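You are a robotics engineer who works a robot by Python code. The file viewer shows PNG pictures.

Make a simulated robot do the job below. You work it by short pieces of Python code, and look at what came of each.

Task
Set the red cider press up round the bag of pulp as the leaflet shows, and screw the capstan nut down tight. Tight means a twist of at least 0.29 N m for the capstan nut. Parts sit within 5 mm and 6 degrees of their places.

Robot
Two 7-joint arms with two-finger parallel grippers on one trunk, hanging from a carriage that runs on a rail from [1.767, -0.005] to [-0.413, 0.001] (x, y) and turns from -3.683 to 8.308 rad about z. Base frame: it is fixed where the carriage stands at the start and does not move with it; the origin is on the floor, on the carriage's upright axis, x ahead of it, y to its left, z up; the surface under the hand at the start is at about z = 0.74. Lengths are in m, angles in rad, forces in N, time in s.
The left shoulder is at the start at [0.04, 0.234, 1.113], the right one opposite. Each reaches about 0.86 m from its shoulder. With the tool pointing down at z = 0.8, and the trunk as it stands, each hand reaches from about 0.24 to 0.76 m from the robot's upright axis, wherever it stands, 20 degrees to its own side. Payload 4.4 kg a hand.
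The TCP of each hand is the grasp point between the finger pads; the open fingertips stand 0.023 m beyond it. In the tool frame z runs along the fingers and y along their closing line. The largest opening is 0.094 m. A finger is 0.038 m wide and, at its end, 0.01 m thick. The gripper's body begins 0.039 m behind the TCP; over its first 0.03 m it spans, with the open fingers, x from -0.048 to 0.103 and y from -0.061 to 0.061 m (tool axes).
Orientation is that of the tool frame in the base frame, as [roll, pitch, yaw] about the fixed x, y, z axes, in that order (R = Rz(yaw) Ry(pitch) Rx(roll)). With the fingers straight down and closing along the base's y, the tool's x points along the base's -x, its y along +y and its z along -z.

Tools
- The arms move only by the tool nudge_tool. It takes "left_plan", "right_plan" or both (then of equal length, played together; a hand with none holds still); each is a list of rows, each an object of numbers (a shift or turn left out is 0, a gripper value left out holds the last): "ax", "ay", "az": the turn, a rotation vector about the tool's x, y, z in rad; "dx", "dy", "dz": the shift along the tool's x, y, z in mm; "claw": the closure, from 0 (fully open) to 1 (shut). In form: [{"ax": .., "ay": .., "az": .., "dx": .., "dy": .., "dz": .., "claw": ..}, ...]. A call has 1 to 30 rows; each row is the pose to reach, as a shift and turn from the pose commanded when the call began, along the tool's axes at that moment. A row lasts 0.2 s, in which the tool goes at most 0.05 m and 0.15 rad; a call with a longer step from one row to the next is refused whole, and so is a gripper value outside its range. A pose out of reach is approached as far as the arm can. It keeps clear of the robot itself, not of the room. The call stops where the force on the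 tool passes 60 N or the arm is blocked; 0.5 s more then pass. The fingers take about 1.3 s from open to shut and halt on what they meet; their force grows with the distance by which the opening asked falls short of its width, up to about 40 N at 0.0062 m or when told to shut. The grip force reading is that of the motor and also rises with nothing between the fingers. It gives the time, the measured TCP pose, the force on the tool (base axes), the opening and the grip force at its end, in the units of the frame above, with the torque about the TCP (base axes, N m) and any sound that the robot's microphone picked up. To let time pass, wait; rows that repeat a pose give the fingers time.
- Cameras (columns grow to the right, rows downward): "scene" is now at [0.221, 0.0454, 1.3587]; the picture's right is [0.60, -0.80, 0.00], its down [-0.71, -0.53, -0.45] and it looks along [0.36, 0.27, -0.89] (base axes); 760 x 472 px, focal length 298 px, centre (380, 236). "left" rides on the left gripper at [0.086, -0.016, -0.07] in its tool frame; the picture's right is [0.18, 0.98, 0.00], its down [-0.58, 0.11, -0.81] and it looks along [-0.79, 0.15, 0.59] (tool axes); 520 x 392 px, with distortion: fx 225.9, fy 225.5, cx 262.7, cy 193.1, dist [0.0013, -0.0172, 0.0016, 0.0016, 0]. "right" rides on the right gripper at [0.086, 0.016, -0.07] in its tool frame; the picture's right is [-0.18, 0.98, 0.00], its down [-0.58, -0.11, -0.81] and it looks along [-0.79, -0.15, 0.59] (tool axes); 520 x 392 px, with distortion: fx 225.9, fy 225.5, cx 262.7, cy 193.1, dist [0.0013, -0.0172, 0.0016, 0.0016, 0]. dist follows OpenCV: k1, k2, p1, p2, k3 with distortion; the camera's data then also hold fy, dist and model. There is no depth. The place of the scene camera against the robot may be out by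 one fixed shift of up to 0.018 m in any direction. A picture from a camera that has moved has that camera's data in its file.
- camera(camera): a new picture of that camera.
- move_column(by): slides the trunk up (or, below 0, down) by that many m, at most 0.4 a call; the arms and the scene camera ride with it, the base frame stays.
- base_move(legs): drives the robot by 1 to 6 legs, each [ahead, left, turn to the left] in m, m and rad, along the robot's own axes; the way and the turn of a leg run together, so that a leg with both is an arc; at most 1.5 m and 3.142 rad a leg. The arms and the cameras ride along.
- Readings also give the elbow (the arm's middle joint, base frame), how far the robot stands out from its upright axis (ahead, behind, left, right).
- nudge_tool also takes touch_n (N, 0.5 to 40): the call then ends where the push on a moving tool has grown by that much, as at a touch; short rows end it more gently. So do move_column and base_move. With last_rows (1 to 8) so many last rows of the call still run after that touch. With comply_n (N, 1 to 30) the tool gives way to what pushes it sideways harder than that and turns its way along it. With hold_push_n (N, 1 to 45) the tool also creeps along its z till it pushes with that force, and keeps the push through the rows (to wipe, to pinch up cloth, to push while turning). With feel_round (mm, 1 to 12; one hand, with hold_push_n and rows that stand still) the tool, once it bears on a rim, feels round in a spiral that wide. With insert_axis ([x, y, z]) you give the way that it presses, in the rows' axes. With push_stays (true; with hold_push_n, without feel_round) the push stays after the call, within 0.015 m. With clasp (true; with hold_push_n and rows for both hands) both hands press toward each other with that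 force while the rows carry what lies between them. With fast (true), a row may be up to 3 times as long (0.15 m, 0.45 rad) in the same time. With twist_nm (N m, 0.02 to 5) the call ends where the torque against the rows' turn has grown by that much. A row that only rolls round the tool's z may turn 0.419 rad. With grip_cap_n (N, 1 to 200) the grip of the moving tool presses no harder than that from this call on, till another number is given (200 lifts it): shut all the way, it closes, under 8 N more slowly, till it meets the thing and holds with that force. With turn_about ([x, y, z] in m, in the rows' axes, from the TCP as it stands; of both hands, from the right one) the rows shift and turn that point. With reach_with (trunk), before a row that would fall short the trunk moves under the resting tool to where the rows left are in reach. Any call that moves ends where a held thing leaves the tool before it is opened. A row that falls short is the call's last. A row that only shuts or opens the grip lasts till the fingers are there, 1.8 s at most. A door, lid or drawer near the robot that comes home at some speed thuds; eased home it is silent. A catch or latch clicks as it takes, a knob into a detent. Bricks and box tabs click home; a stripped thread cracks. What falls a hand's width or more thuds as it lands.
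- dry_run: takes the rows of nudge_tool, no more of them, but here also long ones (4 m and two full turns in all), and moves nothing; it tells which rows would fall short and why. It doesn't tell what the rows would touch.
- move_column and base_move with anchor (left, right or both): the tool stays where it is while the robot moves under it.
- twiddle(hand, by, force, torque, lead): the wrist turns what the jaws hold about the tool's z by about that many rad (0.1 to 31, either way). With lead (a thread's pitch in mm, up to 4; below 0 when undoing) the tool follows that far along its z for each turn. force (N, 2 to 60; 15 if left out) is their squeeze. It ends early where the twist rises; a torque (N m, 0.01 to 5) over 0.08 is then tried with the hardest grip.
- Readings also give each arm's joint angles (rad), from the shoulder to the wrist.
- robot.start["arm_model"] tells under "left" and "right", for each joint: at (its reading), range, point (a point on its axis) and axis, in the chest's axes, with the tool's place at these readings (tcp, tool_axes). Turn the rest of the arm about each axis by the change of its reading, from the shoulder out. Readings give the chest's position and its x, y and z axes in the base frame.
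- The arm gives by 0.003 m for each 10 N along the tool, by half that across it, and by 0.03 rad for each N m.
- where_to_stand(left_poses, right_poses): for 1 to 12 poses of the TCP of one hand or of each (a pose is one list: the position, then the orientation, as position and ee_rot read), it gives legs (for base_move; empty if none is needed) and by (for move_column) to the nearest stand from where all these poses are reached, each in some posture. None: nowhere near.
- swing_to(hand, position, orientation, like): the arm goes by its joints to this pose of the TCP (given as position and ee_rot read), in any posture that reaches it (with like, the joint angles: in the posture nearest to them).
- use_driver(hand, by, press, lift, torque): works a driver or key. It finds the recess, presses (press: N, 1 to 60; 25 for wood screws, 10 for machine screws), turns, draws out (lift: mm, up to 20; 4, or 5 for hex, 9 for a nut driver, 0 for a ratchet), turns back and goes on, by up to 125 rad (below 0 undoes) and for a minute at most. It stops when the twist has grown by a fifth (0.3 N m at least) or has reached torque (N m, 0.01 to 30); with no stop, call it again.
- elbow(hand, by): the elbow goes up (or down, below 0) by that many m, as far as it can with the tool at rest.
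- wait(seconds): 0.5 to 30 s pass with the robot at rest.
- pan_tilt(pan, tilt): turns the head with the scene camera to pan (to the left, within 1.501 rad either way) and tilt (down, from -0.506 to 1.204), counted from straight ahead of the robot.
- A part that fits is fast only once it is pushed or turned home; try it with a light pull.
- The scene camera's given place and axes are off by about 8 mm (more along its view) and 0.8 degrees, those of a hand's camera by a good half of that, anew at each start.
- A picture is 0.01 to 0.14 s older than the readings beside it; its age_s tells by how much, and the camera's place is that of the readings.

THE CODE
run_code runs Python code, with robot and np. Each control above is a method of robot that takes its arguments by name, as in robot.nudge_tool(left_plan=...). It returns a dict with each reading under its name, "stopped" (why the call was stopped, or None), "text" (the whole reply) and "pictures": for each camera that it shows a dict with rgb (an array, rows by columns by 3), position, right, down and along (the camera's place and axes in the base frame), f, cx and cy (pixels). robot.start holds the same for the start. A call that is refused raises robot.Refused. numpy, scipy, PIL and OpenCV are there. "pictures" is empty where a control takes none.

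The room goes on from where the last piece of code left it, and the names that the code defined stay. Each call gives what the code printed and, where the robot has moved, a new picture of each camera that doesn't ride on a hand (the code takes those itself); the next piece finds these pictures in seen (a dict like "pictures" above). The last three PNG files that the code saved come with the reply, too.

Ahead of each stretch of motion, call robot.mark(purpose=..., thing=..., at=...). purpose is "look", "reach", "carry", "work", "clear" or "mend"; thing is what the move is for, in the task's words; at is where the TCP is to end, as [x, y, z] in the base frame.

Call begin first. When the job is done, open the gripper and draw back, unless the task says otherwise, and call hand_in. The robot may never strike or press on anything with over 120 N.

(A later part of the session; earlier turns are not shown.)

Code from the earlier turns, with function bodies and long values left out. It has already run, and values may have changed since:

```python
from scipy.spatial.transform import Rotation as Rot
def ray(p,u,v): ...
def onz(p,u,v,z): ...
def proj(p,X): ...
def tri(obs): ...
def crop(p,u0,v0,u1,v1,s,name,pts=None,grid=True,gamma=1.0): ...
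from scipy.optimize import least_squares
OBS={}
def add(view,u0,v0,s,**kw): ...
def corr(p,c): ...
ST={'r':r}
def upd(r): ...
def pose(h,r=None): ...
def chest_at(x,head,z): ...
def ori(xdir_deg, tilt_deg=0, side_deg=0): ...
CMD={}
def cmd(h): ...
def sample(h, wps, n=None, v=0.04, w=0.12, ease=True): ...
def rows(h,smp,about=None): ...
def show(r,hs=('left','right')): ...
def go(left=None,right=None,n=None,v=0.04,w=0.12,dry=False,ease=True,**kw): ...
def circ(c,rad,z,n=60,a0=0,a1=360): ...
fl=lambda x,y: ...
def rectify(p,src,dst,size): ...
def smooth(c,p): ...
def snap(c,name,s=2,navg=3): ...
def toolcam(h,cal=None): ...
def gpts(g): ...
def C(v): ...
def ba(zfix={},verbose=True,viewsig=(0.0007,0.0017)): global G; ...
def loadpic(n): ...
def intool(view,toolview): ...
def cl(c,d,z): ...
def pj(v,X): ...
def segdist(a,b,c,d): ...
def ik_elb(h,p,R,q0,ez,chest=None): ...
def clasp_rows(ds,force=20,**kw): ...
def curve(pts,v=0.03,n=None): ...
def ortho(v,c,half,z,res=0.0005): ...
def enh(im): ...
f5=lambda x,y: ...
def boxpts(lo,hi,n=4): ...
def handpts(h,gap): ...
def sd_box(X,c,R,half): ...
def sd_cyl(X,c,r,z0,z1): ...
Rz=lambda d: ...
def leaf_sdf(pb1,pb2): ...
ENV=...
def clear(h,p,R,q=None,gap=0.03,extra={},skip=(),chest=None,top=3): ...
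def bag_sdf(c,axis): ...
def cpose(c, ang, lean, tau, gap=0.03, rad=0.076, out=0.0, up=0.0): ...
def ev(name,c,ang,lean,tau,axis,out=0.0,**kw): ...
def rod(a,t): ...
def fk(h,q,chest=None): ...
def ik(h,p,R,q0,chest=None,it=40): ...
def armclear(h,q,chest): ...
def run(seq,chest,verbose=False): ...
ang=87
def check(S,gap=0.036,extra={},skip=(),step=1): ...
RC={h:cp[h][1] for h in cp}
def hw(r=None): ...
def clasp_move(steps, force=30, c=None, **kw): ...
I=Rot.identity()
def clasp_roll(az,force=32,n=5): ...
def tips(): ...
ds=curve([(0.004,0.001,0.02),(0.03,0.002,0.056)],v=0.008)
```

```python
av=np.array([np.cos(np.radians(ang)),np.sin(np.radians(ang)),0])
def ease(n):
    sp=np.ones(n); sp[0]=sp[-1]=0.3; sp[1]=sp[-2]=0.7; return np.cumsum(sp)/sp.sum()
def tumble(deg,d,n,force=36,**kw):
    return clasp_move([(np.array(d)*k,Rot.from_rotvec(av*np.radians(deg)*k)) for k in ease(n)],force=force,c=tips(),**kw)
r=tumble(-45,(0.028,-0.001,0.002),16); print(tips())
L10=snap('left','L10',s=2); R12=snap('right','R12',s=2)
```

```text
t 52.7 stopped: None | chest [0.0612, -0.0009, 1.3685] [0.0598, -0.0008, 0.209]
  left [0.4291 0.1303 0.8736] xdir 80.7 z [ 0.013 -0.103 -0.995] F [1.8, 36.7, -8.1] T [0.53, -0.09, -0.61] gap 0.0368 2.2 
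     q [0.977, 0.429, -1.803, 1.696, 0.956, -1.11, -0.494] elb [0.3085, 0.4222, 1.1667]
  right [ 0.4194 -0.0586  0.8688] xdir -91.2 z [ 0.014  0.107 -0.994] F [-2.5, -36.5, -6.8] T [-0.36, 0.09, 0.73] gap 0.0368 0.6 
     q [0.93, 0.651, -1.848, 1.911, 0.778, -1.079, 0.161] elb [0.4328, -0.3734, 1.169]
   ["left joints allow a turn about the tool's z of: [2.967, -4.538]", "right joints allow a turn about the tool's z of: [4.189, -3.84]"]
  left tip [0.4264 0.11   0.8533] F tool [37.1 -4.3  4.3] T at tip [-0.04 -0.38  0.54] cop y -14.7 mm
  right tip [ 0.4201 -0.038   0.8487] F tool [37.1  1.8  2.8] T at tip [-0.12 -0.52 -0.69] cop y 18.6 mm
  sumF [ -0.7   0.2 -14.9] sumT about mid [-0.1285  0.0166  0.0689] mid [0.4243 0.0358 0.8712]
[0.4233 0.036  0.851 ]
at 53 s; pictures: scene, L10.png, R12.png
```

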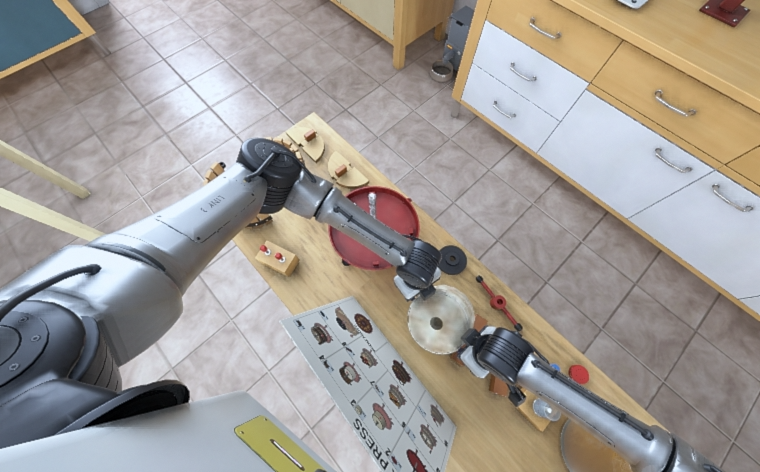

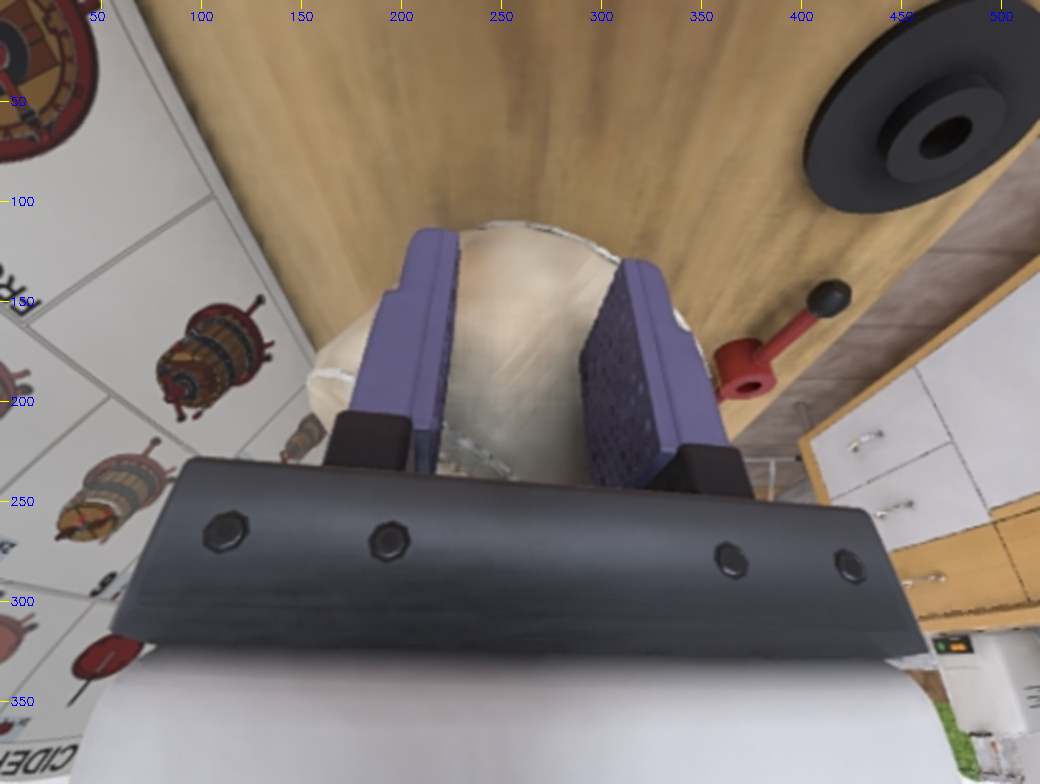

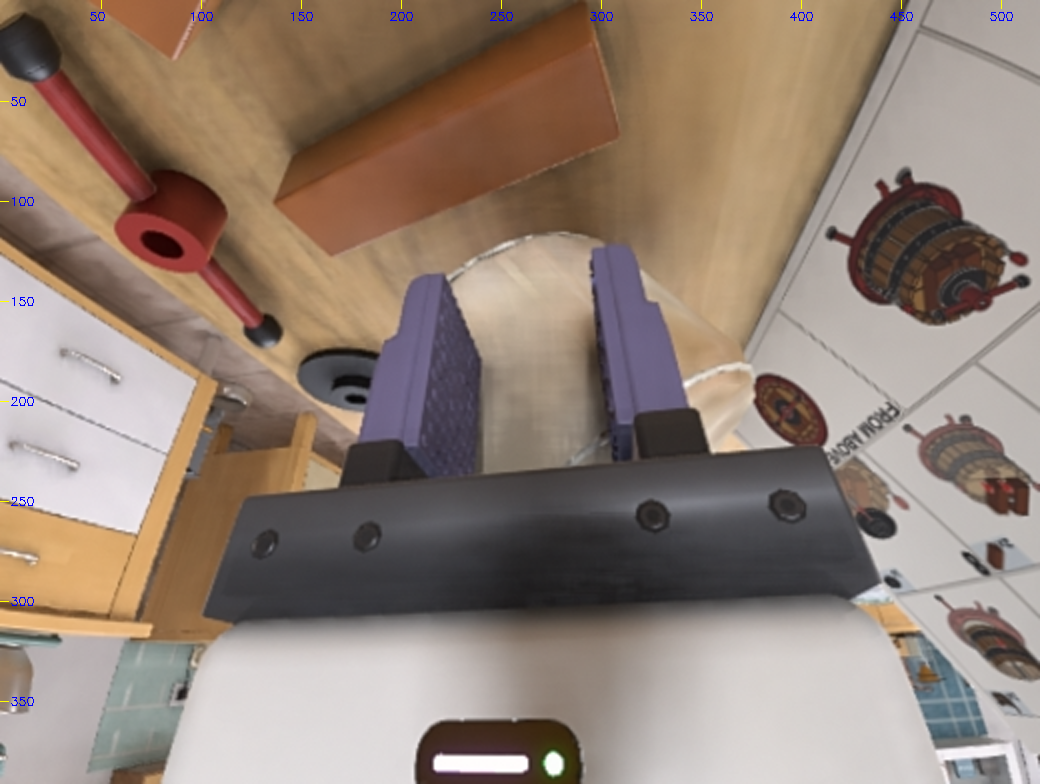

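```python
r=clasp_roll({'left':0.035,'right':-0.06},force=38,n=4)
L11=snap('left','L11',s=2); R13=snap('right','R13',s=2)
```

```text
t 53.7 stopped: None | chest [0.0611, -0.0009, 1.3685] [0.0598, -0.0008, 0.209]
  left [0.4297 0.1299 0.8717] xdir 79.2 z [ 0.011 -0.101 -0.995] F [4.4, 37.3, -6.0] T [0.53, -0.15, -0.37] gap 0.0368 1.6 
     q [0.981, 0.426, -1.808, 1.693, 0.962, -1.108, -0.518] elb [0.3095, 0.4179, 1.169]
  right [ 0.4199 -0.0571  0.8682] xdir -87.4 z [ 0.014  0.096 -0.995] F [-4.3, -37.0, -8.7] T [-0.7, 0.08, 0.8] gap 0.0372 3.0 
     q [0.944, 0.639, -1.866, 1.906, 0.784, -1.084, 0.11] elb [0.436, -0.3656, 1.1737]
   ["left joints allow a turn about the tool's z of: [2.967, -4.538]", "right joints allow a turn about the tool's z of: [4.189, -3.665]"]
  left tip [0.4265 0.1098 0.8514] F tool [37.9 -2.7  2.3] T at tip [-0.07 -0.34  0.34] cop y -8.9 mm
  right tip [ 0.4194 -0.0368  0.8478] F tool [37.4  6.1  5.1] T at tip [-0.05 -0.24 -0.69] cop y 18.4 mm
  sumF [  0.1   0.3 -14.7] sumT about mid [-0.0476 -0.068  -0.0194] mid [0.4248 0.0364 0.87  ]
at 54 s; pictures: scene, L11.png, R13.png
```

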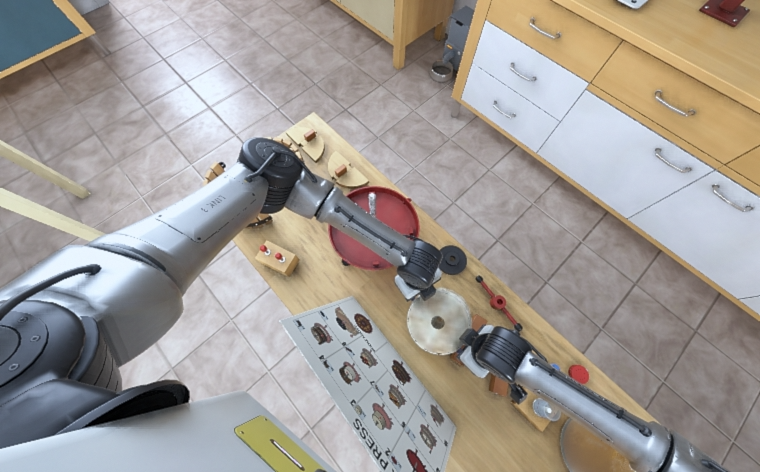

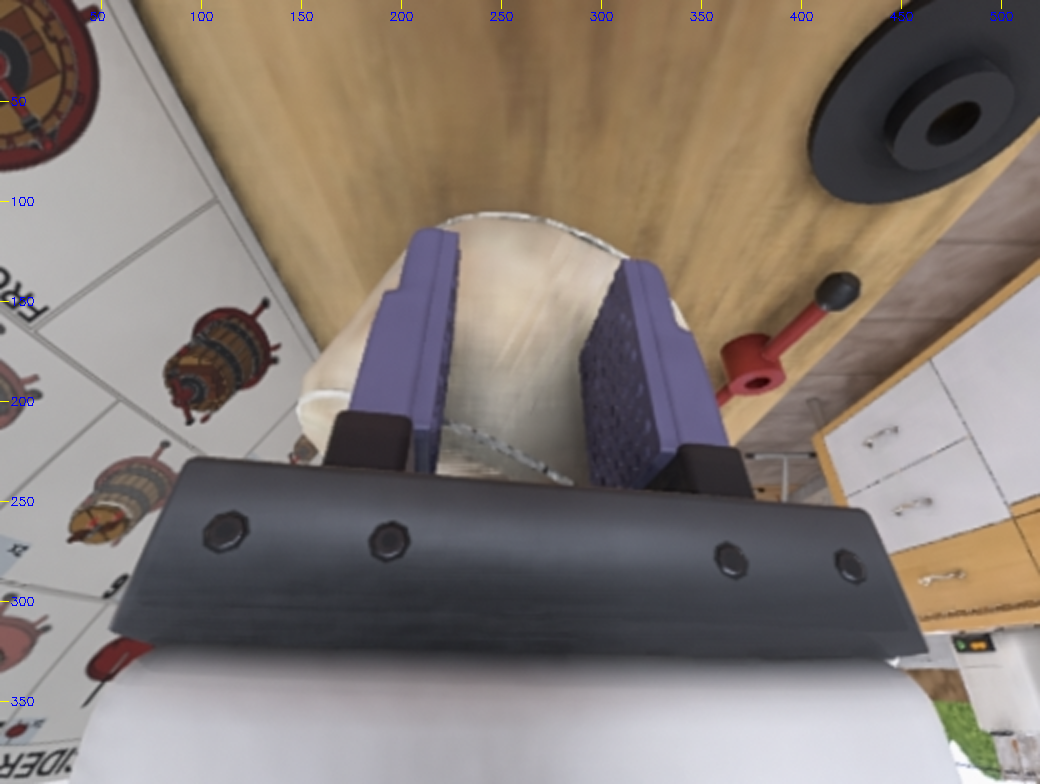

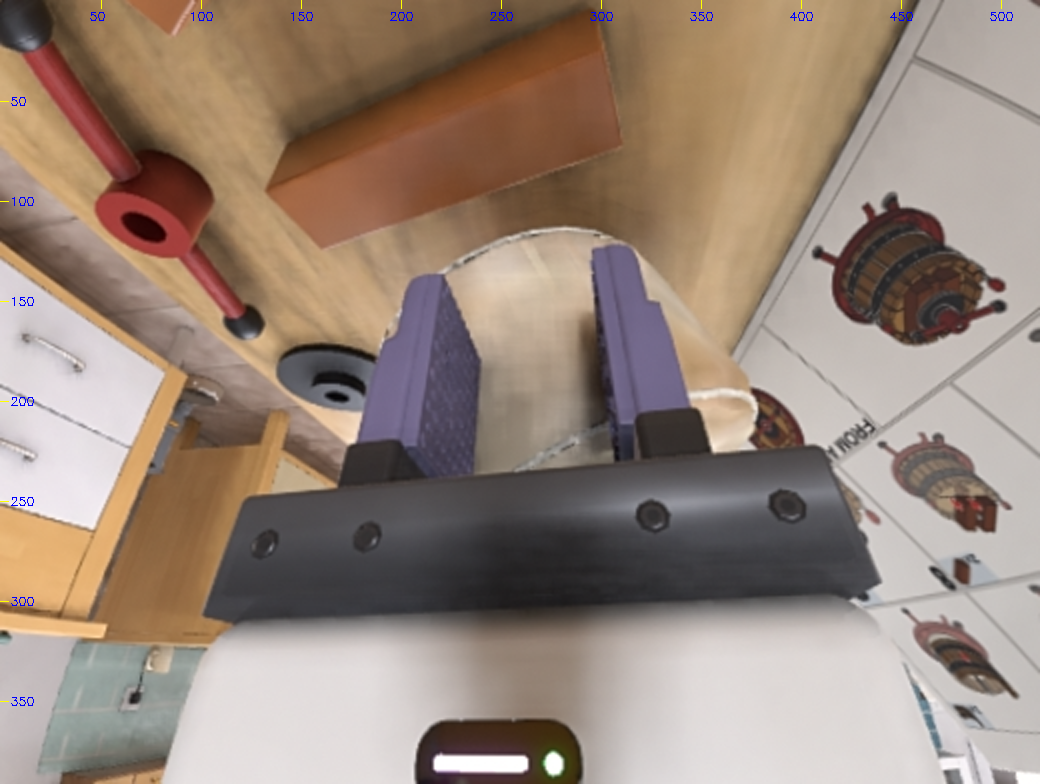

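```python
def bagcirc(x,s,r=0.0725,hs=0.042,n=240):
    R=Rot.from_rotvec([x[3],x[4],0]); a=np.linspace(0,2*np.pi,n)
    return x[:3]+R.apply(np.c_[r*np.cos(a),r*np.sin(a),np.full(n,s*hs)])
def polydist(P,q):
    A,B=P[:-1],P[1:]; d=B-A; t=np.clip(((q-A)*d).sum(1)/(d*d).sum(1),0,1); return np.linalg.norm(A+t[:,None]*d-q,axis=1).min()
def fitbag(obs,x0,s=2):
    def f(x):
        out=[]
        for v,side,pts in obs:
            P=proj(C(v),bagcirc(x,side))
            out+=[polydist(P,np.array(q)/s-0.5) for q in pts]
        return np.array(out)
    o=least_squares(f,x0,x_scale=[.01,.01,.01,.1,.1]); ax=Rot.from_rotvec([o.x[3],o.x[4],0]).apply([0,0,1])
    print('bag centre',o.x[:3],'axis',ax,'tilt %.1f'%np.degrees(np.arccos(ax[2])),'rms %.2f'%np.sqrt((o.fun**2).mean()),'tips-centre',tips()-o.x[:3]); return o.x
xb=fitbag([('L11',-1,[(445,223),(495,213),(545,220),(590,237),(625,257),(683,320)]),('L11',1,[(303,400),(325,394),(345,396),(450,425),(490,440),(530,461),(570,482)]),
 ('R13',-1,[(445,272),(480,250),(520,236),(565,229),(610,237)]),('R13',1,[(520,469),(560,448),(600,428),(695,396),(725,393),(752,408)])],np.r_[0.425,0.036,0.84,0,-0.45])
S6=snap('scene','S6',s=0)
X=np.r_[bagcirc(xb,1,n=60),bagcirc(xb,-1,n=60)]
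crop(L11,120,80,400,260,4,'a.png',pts=pj('L11',X)); crop(R13,160,80,420,260,4,'b.png',pts=pj('R13',X)); crop(S6,370,230,540,400,6,'c.png',pts=pj('S6',X))
```

```text
bag centre [0.4197 0.0371 0.8345] axis [-0.3752  0.0098  0.9269] tilt 22.0 rms 1.09 tips-centre [ 0.0032 -0.0006  0.0151]
at 54 s; pictures: a.png, b.png, c.png
```

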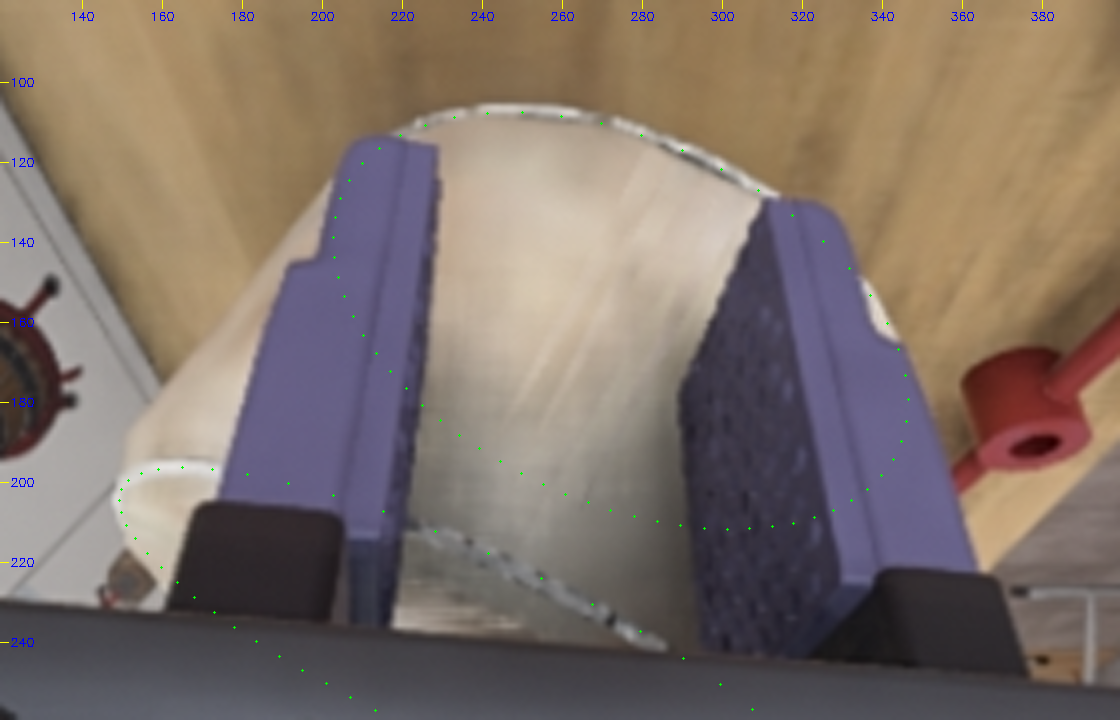

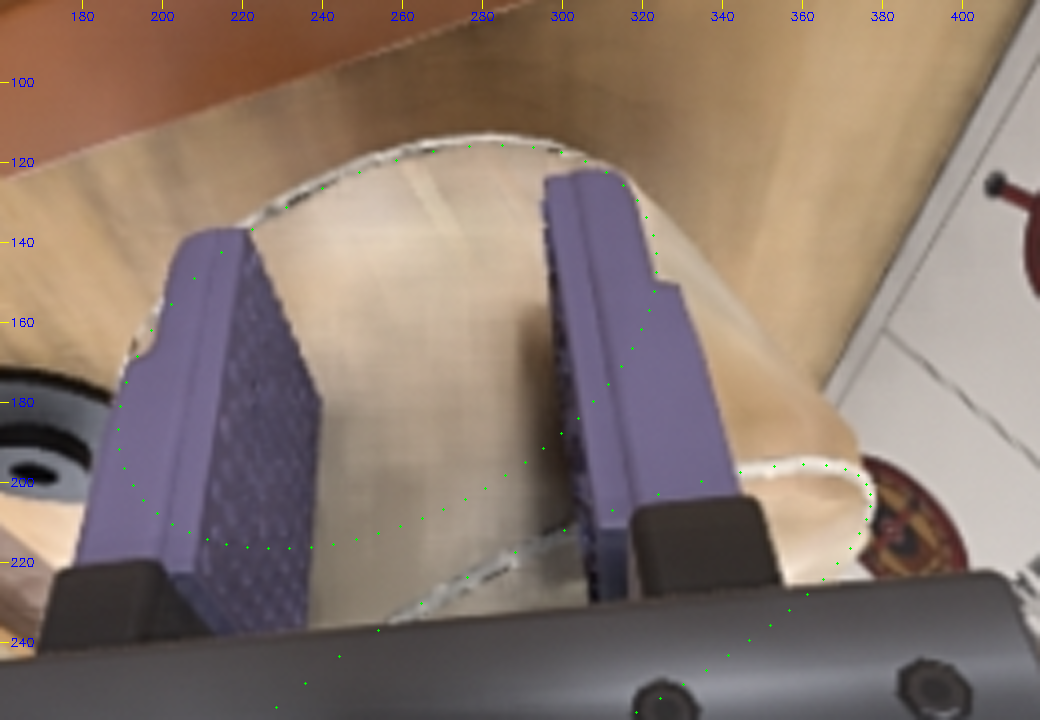

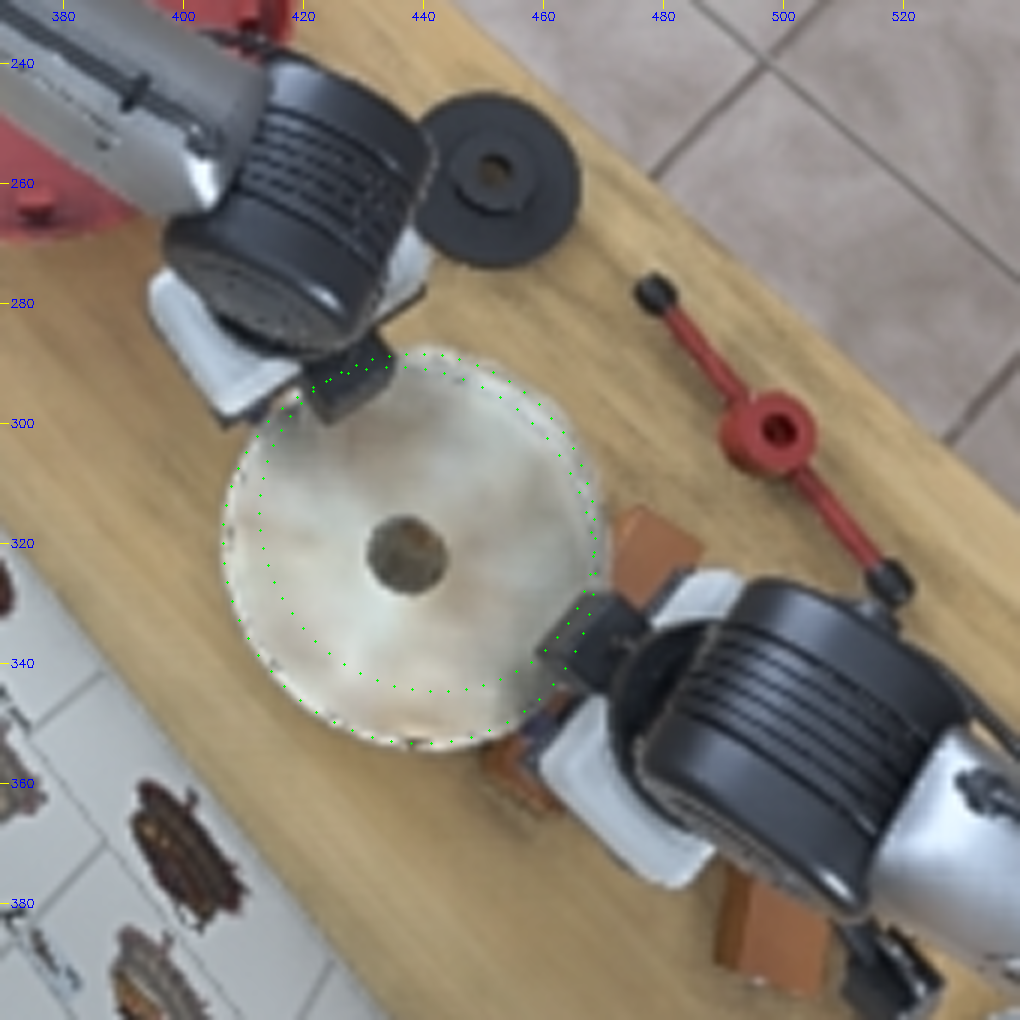

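```python
add('R12',0,0,2,b1a=(276,204),b1b=(332,255),b1c=(619,138),b1d=(596,38))
add('R11',0,0,2,b1d=(328,138),b1c=(393,208),b1b=(160,502),b1a=(49,494))
add('R9',0,0,3,b1d=(364,311),b1c=(475,383))
add('S5',200,280,4,b1b=(1115,185),b1a=(1160,215),b1d=(1043,443))
for k in ('b1a','b1b','b1c','b1d'): print(k,tri([(C(v),*uv) for v,uv in OBS[k].items()]))
def sim(stepsets,bagx,piv):
    cur={h:(pose(h)[0],RC[h]) for h in RC}; S={h:[] for h in RC}; c=np.array(piv)
    for steps in stepsets:
        for d,Rw in steps:
            for h in RC: S[h].append((c+d+Rw.apply(cur[h][0]-c),Rw*cur[h][1],None))
        cur={h:S[h][-1][:2] for h in RC}; c=c+steps[-1][0]
    check(S)
xh=np.array([np.sin(np.radians(ang)),-np.cos(np.radians(ang)),0]); zh=np.array([0,0,1.])
def pivrel(th,lat=0.068,ax=0.075):
    t=np.radians(th); return xh*(lat*np.cos(t)-ax*np.sin(t))+zh*(lat*np.sin(t)+ax*np.cos(t))
piv=tips()+np.array([-0.019,0.001,0.008]); E=np.array([0.47,0.056,0.739])
s1=[(d,I) for d in curve([(0.03,0.012,0.0),E+pivrel(22)-piv],v=0.01)]
s2=[(pivrel(22+68*k)-pivrel(22),Rot.from_rotvec(-av*np.radians(32*min(1,k*2.2)))) for k in ease(24)]
print(piv,s1[-1][0],s2[-1][0]); sim([s1,s2],xb,piv)
```

```text
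b1a (array([ 0.5247, -0.0569,  0.7714]), [array([-0.9,  0.3]), array([-0.5, -0.1]), array([-0.4,  0.1])])
b1b (array([ 0.5166, -0.0285,  0.7746]), [array([-1.1,  1.1]), array([-2.2,  0.5]), array([-0.9,  0.4])])
b1c (array([ 0.3847, -0.0523,  0.7683]), [array([ 1. , -0.2]), array([-0.6, -0.7]), array([-0. ,  1.2])])
b1d (array([ 0.3919, -0.0872,  0.7725]), [array([-0.7,  1.6]), array([-0. , -2.1]), array([-0.2,  0.3]), array([-0.1, -0.1])])
[0.404  0.0375 0.8576] [ 0.101   0.0167 -0.0236] [-0.1098  0.0058 -0.027 ]
left min [(0.023, 'cam', 'tray', 37), (0.04, 'fing', 'tray', 21), (0.049, 'rail', 'tray', 24), (0.05, 'hold', 'tray', 24), (0.051, 'body', 'tray', 24)] limit margin 0.71 err 0.1 q [ 0.7   0.57 -1.76  1.78  0.03 -0.92 -0.2 ] elb [0.2214 0.4533 1.112 ]
right min [(0.021, 'fing', 'b1', 37), (0.051, 'fing', 'nut', 13), (0.051, 'fing', 'table', 37), (0.06, 'elbow', 'demi', 30), (0.064, 'hold', 'b1', 37)] limit margin 0.60 err 0.1 q [ 0.73  0.52 -1.93  1.86 -0.04 -1.33  0.46] elb [ 0.3938 -0.3339  1.1071]
at 54 s; pictures: none, as the robot has not moved
```

```python
robot.mark(purpose="mend",thing="bag of pulp",at=[0.52,-0.04,0.848])
s1=[(d,I) for d in curve([(0.035,0.013,0.0),E+pivrel(22)-piv+[0,0,0.003]],v=0.011)]
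r=clasp_move(s1,force=38); print(tips())
L12=snap('left','L12',s=2); R14=snap('right','R14',s=2)
```

```text
t 56.7 stopped: None | chest [0.0611, -0.001, 1.3685] [0.0598, -0.0008, 0.209]
  left [0.53   0.1465 0.8525] xdir 79.8 z [ 0.014 -0.091 -0.996] F [4.9, 37.9, -5.3] T [0.92, -0.21, -0.23] gap 0.0363 1.9 
     q [1.002, 0.293, -1.74, 1.281, 1.148, -1.044, -0.833] elb [0.3333, 0.3778, 1.1625]
  right [ 0.5204 -0.0391  0.8472] xdir -87.4 z [ 0.017  0.082 -0.997] F [-5.5, -37.6, -8.7] T [-0.95, 0.01, 0.83] gap 0.0374 3.4 
     q [0.993, 0.532, -1.812, 1.553, 1.009, -0.988, -0.176] elb [0.4536, -0.3268, 1.1778]
   ["left joints allow a turn about the tool's z of: [2.269, -4.538]", "right joints allow a turn about the tool's z of: [4.189, -3.142]"]
  left tip [0.5271 0.1265 0.832 ] F tool [38.5 -1.9  1.9] T at tip [-0.07  0.05  0.23] cop y -5.9 mm
  right tip [ 0.52   -0.0191  0.8266] F tool [37.9  7.3  5.5] T at tip [ 0.04 -0.01 -0.71] cop y 18.7 mm
  sumF [ -0.6   0.3 -14. ] sumT about mid [ 0.0854 -0.1888 -0.0027] mid [0.5252 0.0537 0.8498]
[0.5235 0.0537 0.8293]
at 57 s; pictures: scene, L12.png, R14.png
```

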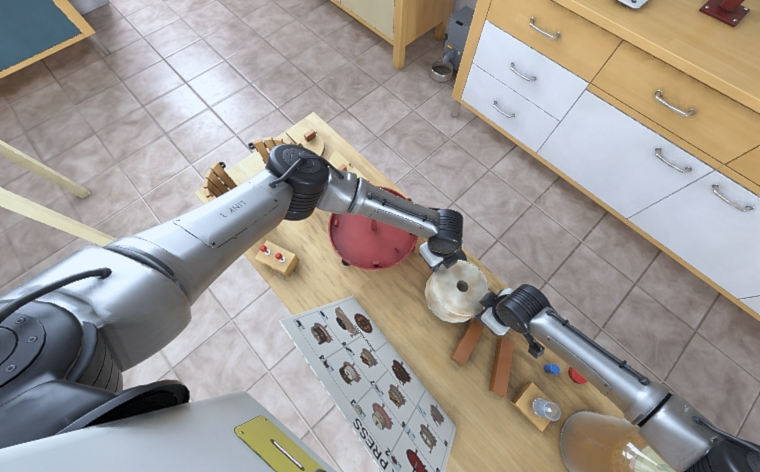

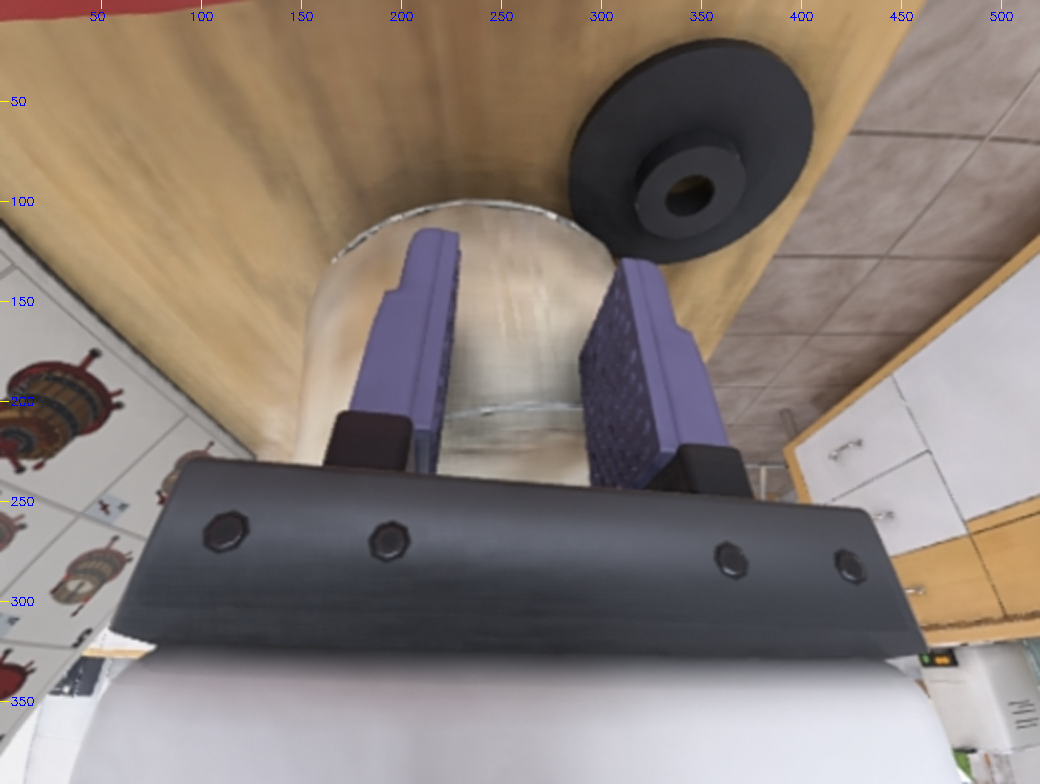

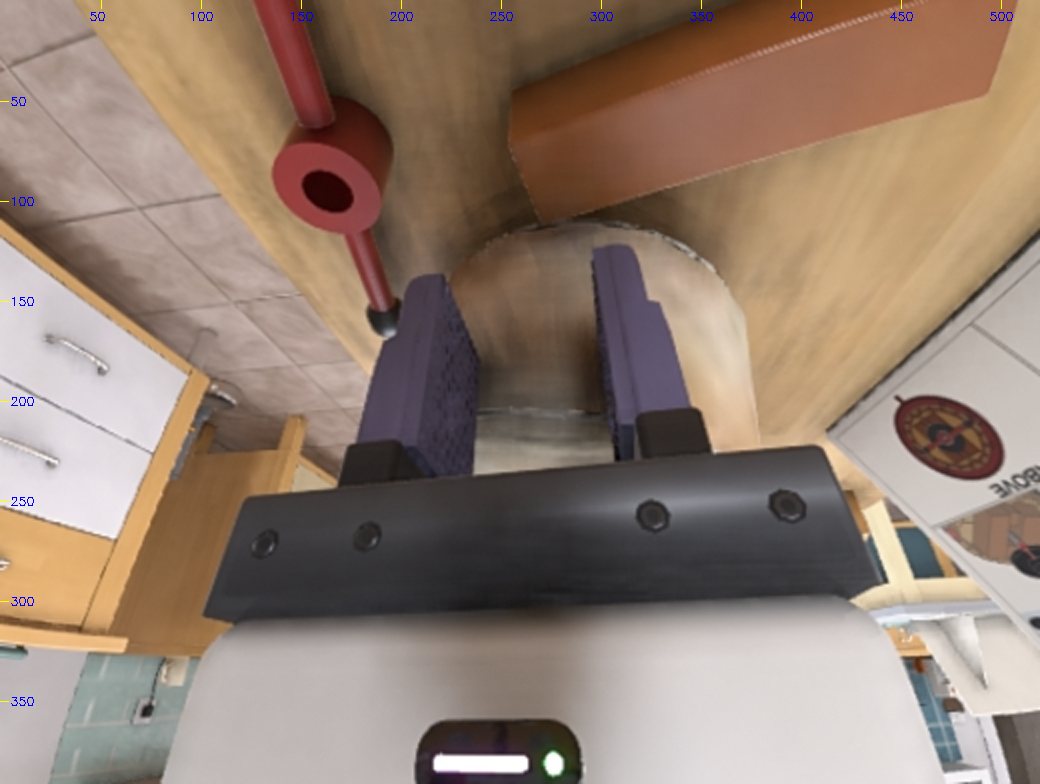

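```python
xb=fitbag([('L12',-1,[(335,260),(365,231),(410,211),(465,201),(520,206),(570,222),(605,245)]),('L12',1,[(450,416),(490,409),(535,405),(575,406)]),
 ('R14',-1,[(490,240),(530,227),(580,222),(630,226),(675,241),(712,268)]),('R14',1,[(485,411),(540,410),(595,413)])],np.r_[0.505,0.054,0.81,0,0.1])
lo=min(bagcirc(xb,-1,r=0.072,hs=0.048)[:,2]); print('lowest',lo)
ENV['b1']=lambda X:sd_box(X,np.array([0.4545,-0.056,0.756]),Rz(12),np.array([0.069,0.016,0.016]))
for tau in (7,10):
    cp=cpose((0.464,0.076,0.779),88,0,tau,rad=0.074,out=0.003)
    for h in cp:
        q=ik(h,*cp[h],np.array(ST['r'][h+'_joint angles']))[0]
        print(tau,h,clear(h,*cp[h],q,gap=0.0,extra={'bag':bag_sdf(np.array([0.445,0.076,0.787]),(0,0,1))},top=5))
```

```text
bag centre [0.5115 0.0548 0.806 ] axis [ 0.1208 -0.0263  0.9923] tilt 7.1 rms 1.11 tips-centre [ 0.012  -0.0011  0.0233]
lowest 0.749467463117899
7 left [(0.005, 'rail', 'bag'), (0.006, 'hold', 'bag'), (0.008, 'rail', 'tray'), (0.011, 'cam', 'tray'), (0.012, 'hold', 'tray')]
7 right [(0.002, 'fing', 'b1'), (0.005, 'hold', 'bag'), (0.005, 'rail', 'bag'), (0.022, 'box', 'bag'), (0.025, 'body', 'bag')]
10 left [(0.004, 'rail', 'tray'), (0.005, 'cam', 'tray'), (0.008, 'rail', 'bag'), (0.009, 'hold', 'bag'), (0.009, 'hold', 'tray')]
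10 right [(0.0, 'fing', 'b1'), (0.007, 'rail', 'bag'), (0.008, 'hold', 'bag'), (0.022, 'box', 'bag'), (0.026, 'body', 'bag')]
at 57 s; pictures: none, as the robot has not moved
```

```python
robot.mark(purpose="mend",thing="bag of pulp",at=[0.427,-0.014,0.827])
ds=curve([(-0.04,0.012,0.002),(-0.085,0.024,-0.002),(-0.092,0.025,-0.0125),(-0.093,0.025,-0.021)],v=0.011)
r=clasp_move([(d,I) for d in ds],force=36); print(tips())
L13=snap('left','L13',s=2); R15=snap('right','R15',s=2)
```

```text
t 59.8 stopped: None | chest [0.0611, -0.0008, 1.3686] [0.0598, -0.0008, 0.209]
  left [0.4377 0.1718 0.8303] xdir 79.5 z [ 0.015 -0.093 -0.996] F [3.7, 36.9, -4.6] T [0.84, -0.19, -0.33] gap 0.0366 2.1 
     q [0.92, 0.468, -1.789, 1.573, 0.955, -1.026, -0.648] elb [0.2902, 0.4319, 1.1531]
  right [ 0.4282 -0.0152  0.8284] xdir -87.4 z [ 0.022  0.09  -0.996] F [-5.5, -36.6, -4.0] T [-0.83, 0.0, 0.8] gap 0.0375 3.3 
     q [0.876, 0.499, -1.833, 1.71, 0.78, -1.059, 0.073] elb [0.4321, -0.3187, 1.1447]
   ["left joints allow a turn about the tool's z of: [2.793, -4.712]", "right joints allow a turn about the tool's z of: [4.189, -3.665]"]
  left tip [0.4347 0.1518 0.8098] F tool [37.2 -3.1  1.2] T at tip [-0.07  0.    0.3 ] cop y -8.1 mm
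  right tip [0.4279 0.005  0.8079] F tool [36.5  7.2  0.6] T at tip [ 0.05 -0.01 -0.68] cop y 18.7 mm
  sumF [-1.8  0.3 -8.6] sumT about mid [-0.1159 -0.1784 -0.0411] mid [0.433  0.0783 0.8294]
[0.4313 0.0784 0.8089]
at 60 s; pictures: scene, L13.png, R15.png
```

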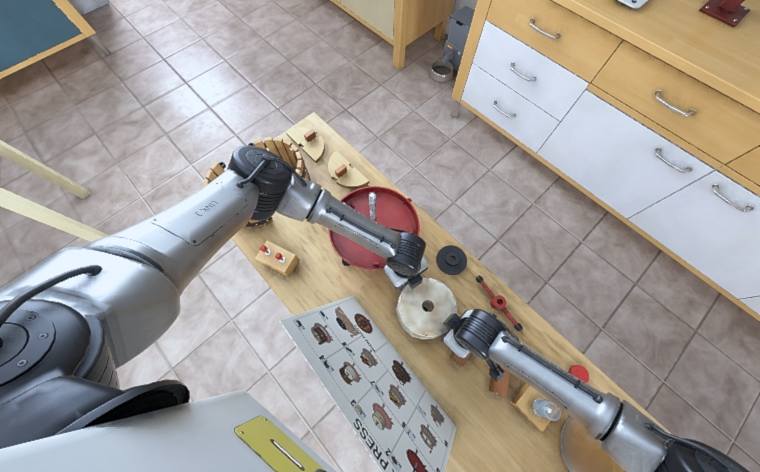

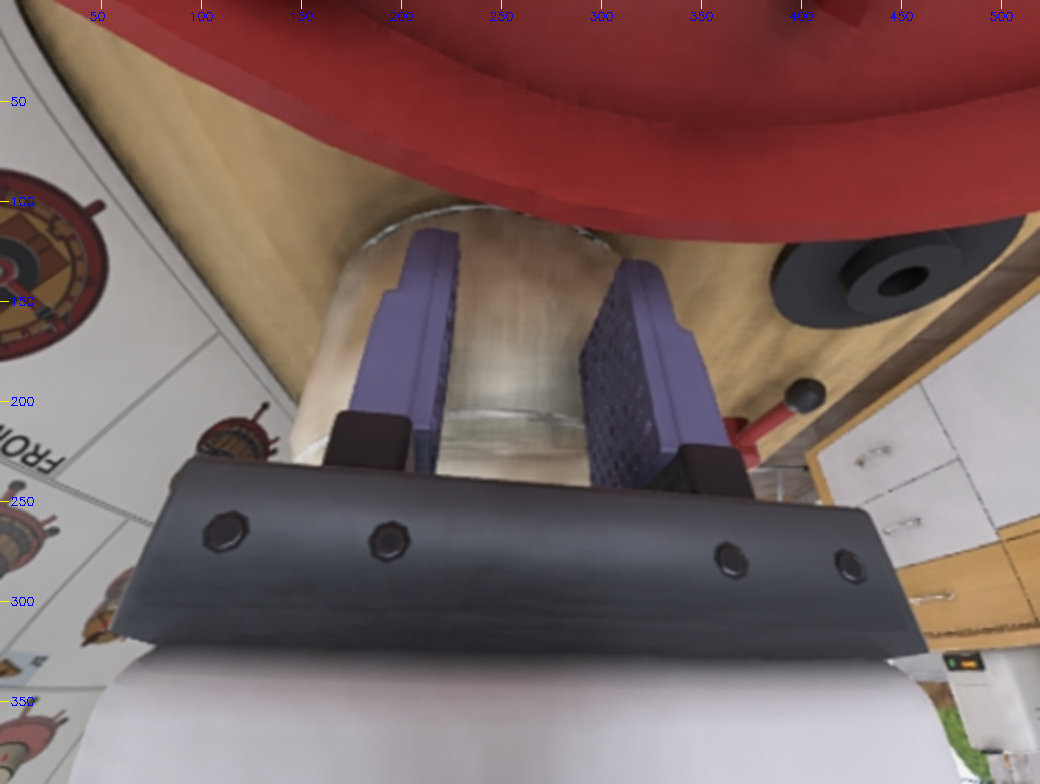

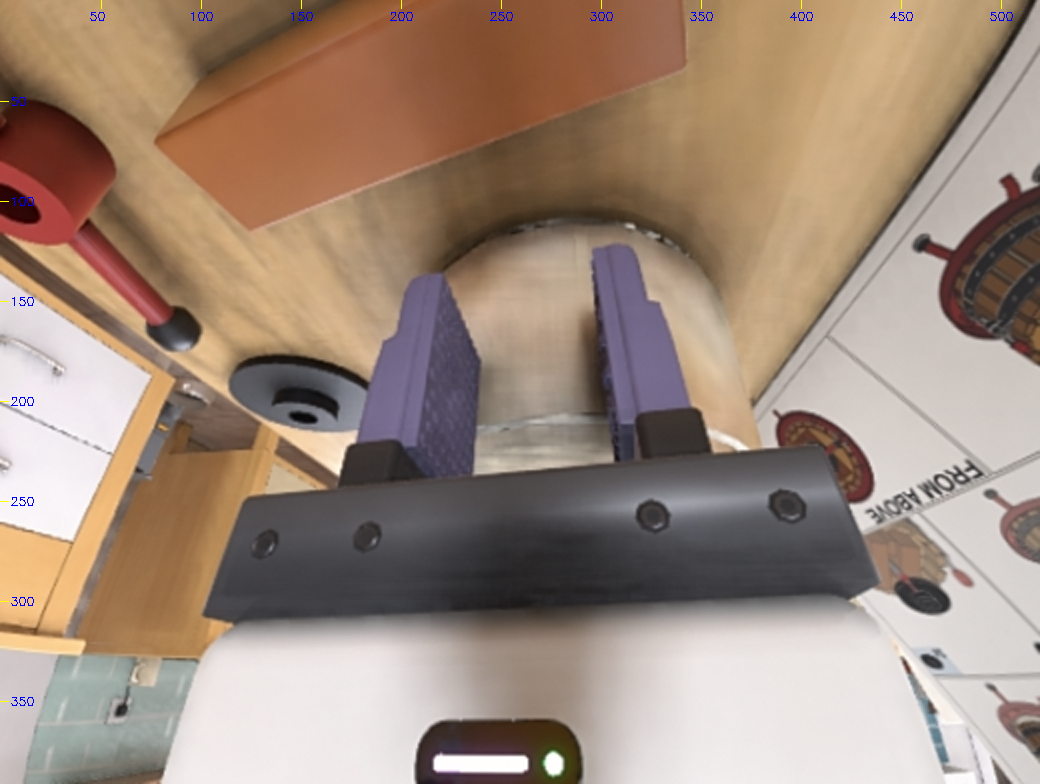

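```python
def release(d=0.014,dz=-0.002,claw=None):
    u=pose('left')[0]-pose('right')[0]; u[2]=0; u/=np.linalg.norm(u); pl={}
    for h,s in (('left',1),('right',-1)):
        rr=[]
        for k,kz in ((0.1,0.7),(0.3,1),(0.55,1),(0.85,1),(1,1)):
            row=dict(zip(('dx','dy','dz'),map(float,RC[h].inv().apply(s*u*d*k+[0,0,dz*kz])*1000)))
            if claw is not None and k>0.8: row['claw']=claw
            rr.append(row)
        pl[h+'_plan']=rr
    r=upd(robot.nudge_tool(**pl)); CMD.clear(); show(r); hw(); return r
r=release(0.014,-0.002,claw=1.0)
L14=snap('left','L14',s=2); R16=snap('right','R16',s=2); S7=snap('scene','S7',s=0)
crop(S7,370,250,490,370,8,'a.png')
```

```text
t 61.7 stopped: None | chest [0.0616, 0.0005, 1.3685] [0.0599, -0.0008, 0.209]
  left [0.4391 0.1742 0.8326] xdir 79.6 z [ 0.022 -0.123 -0.992] F [4.2, 12.5, 0.2] T [0.3, -0.09, 0.03] gap 0.0 30.8 
     q [0.916, 0.487, -1.78, 1.581, 0.967, -1.0, -0.663] elb [0.2867, 0.4391, 1.1546]
  right [ 0.4319 -0.0203  0.8298] xdir -88.6 z [ 0.03   0.125 -0.992] F [1.0, -12.0, 0.7] T [-0.25, -0.01, -0.01] gap 0.0 29.7 
     q [0.867, 0.529, -1.819, 1.73, 0.763, -1.028, 0.086] elb [0.4294, -0.3271, 1.1405]
   ["left joints allow a turn about the tool's z of: [2.793, -4.712]", "right joints allow a turn about the tool's z of: [4.189, -3.665]"]
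  left tip [0.4363 0.1536 0.8127] F tool [12.9  2.  -1.6] T at tip [0.01 0.05 0.02] cop y -1.8 mm
  right tip [0.4321 0.0006 0.8101] F tool [11.8 -0.8 -2.2] T at tip [-0.01  0.03 -0.01] cop y 1.1 mm
  sumF [5.2 0.5 0.9] sumT about mid [-0.0329 -0.0937 -0.203 ] mid [0.4355 0.0769 0.8312]
at 62 s; pictures: scene, L14.png, R16.png, a.png
```

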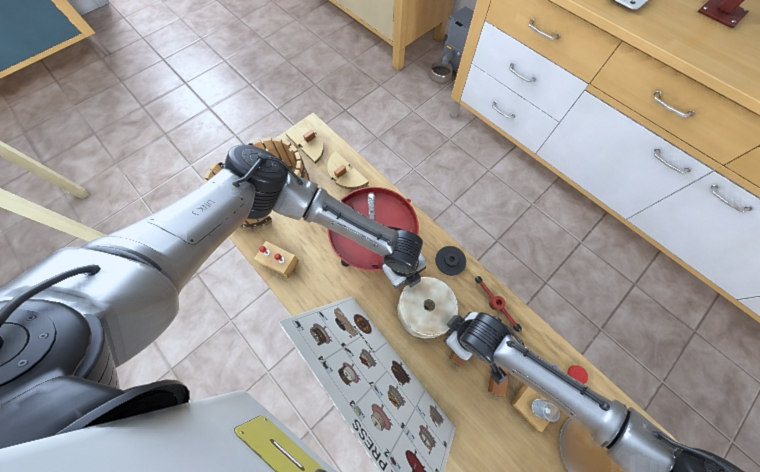

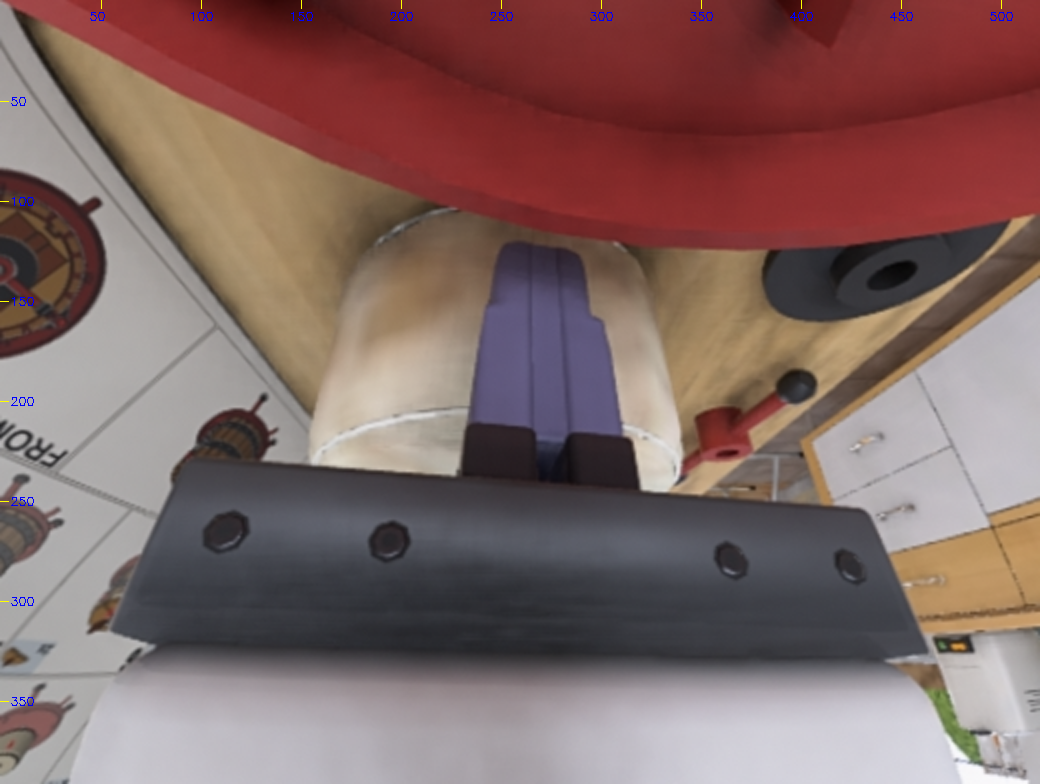

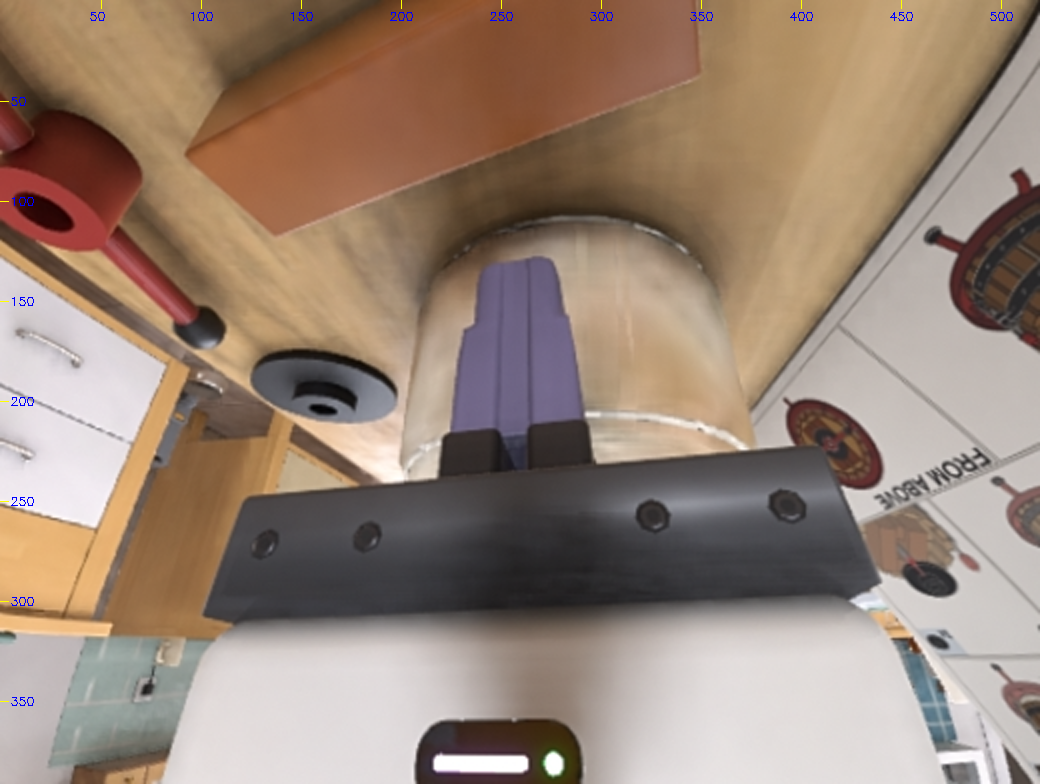

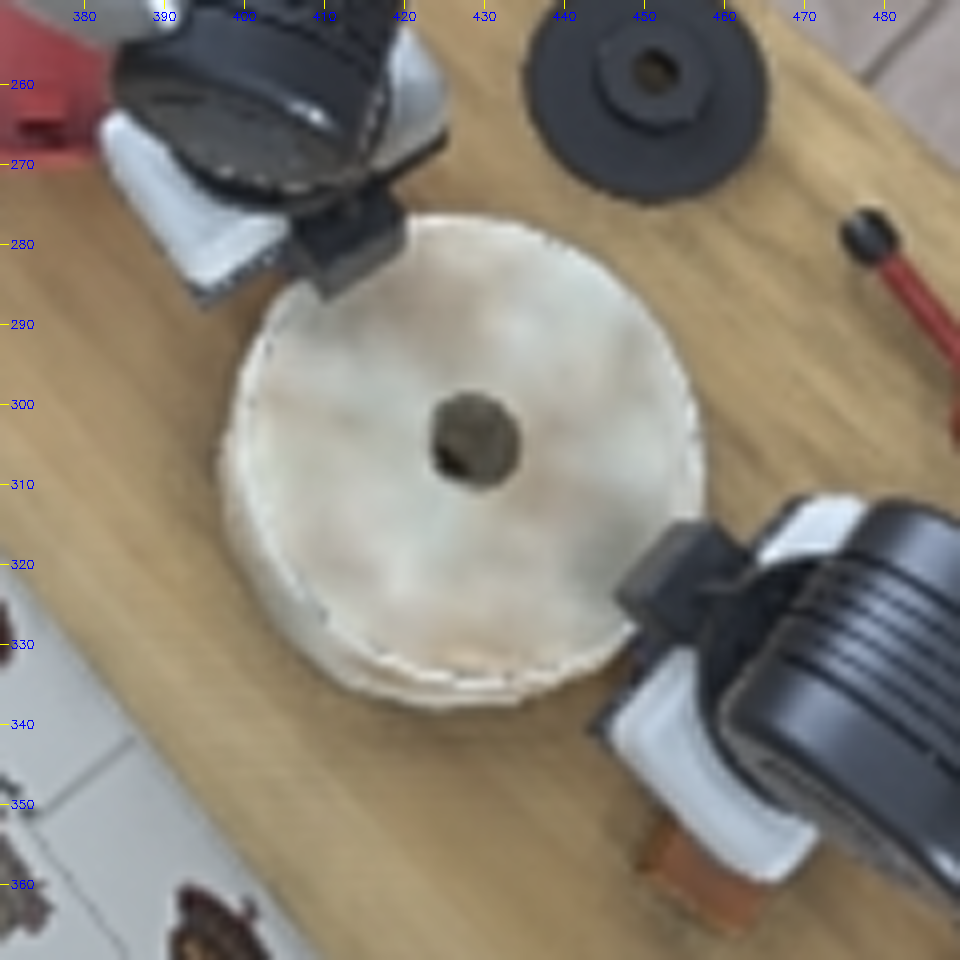

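```python
xb=fitbag([('L14',-1,[(378,244),(410,223),(450,210),(620,243)]),('L14',1,[(320,447),(355,428),(410,414),(460,411),(630,429),(665,447)]),
 ('R16',-1,[(460,250),(490,232),(530,221),(580,216),(630,222),(670,238),(700,262)]),('R16',1,[(415,458),(440,440),(595,414),(650,417),(700,428),(745,448)])],np.r_[0.425,0.078,0.79,0,0.0])
print(onz(C('S7'),370+474/8-.5,250+441/8-.5,0.835))
for k,(x,y) in dict(b1a=(187,155),b1b=(277,236),b1c=(701,77)).items(): print(k,onz(C('R16'),x/2-.5,y/2-.5,0.771))
ang=88; av=np.array([np.cos(np.radians(ang)),np.sin(np.radians(ang)),0]); xh=np.array([av[1],-av[0],0])
c0=np.r_[xb[:2],0.782]+0.014*xh
cp=cpose(c0,ang,0,8,rad=0.074,out=0.004)
for h in cp:
    q=ik(h,*cp[h],np.array(ST['r'][h+'_joint angles']))[0]
    print(h,cp[h][0],clear(h,*cp[h],q,gap=0.0,top=5))
```

```text
bag centre [0.4279 0.0777 0.7878] axis [-0.0039  0.0127  0.9999] tilt 0.8 rms 1.20 tips-centre [ 0.0063 -0.0006  0.0236]
[0.43   0.0774 0.835 ]
b1a [ 0.5238 -0.0568  0.771 ]
b1b [ 0.5174 -0.0252  0.771 ]
b1c [ 0.3845 -0.0532  0.771 ]
left [0.4453 0.1763 0.8014] [(0.007, 'rail', 'tray'), (0.01, 'hold', 'tray'), (0.012, 'cam', 'tray'), (0.013, 'fing', 'tray'), (0.022, 'body', 'tray')]
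right [ 0.4384 -0.022   0.8014] [(0.005, 'fing', 'b1'), (0.038, 'fing', 'table'), (0.055, 'hold', 'b1'), (0.065, 'rail', 'b1'), (0.071, 'elbow', 'demi')]
at 62 s; pictures: none, as the robot has not moved
```

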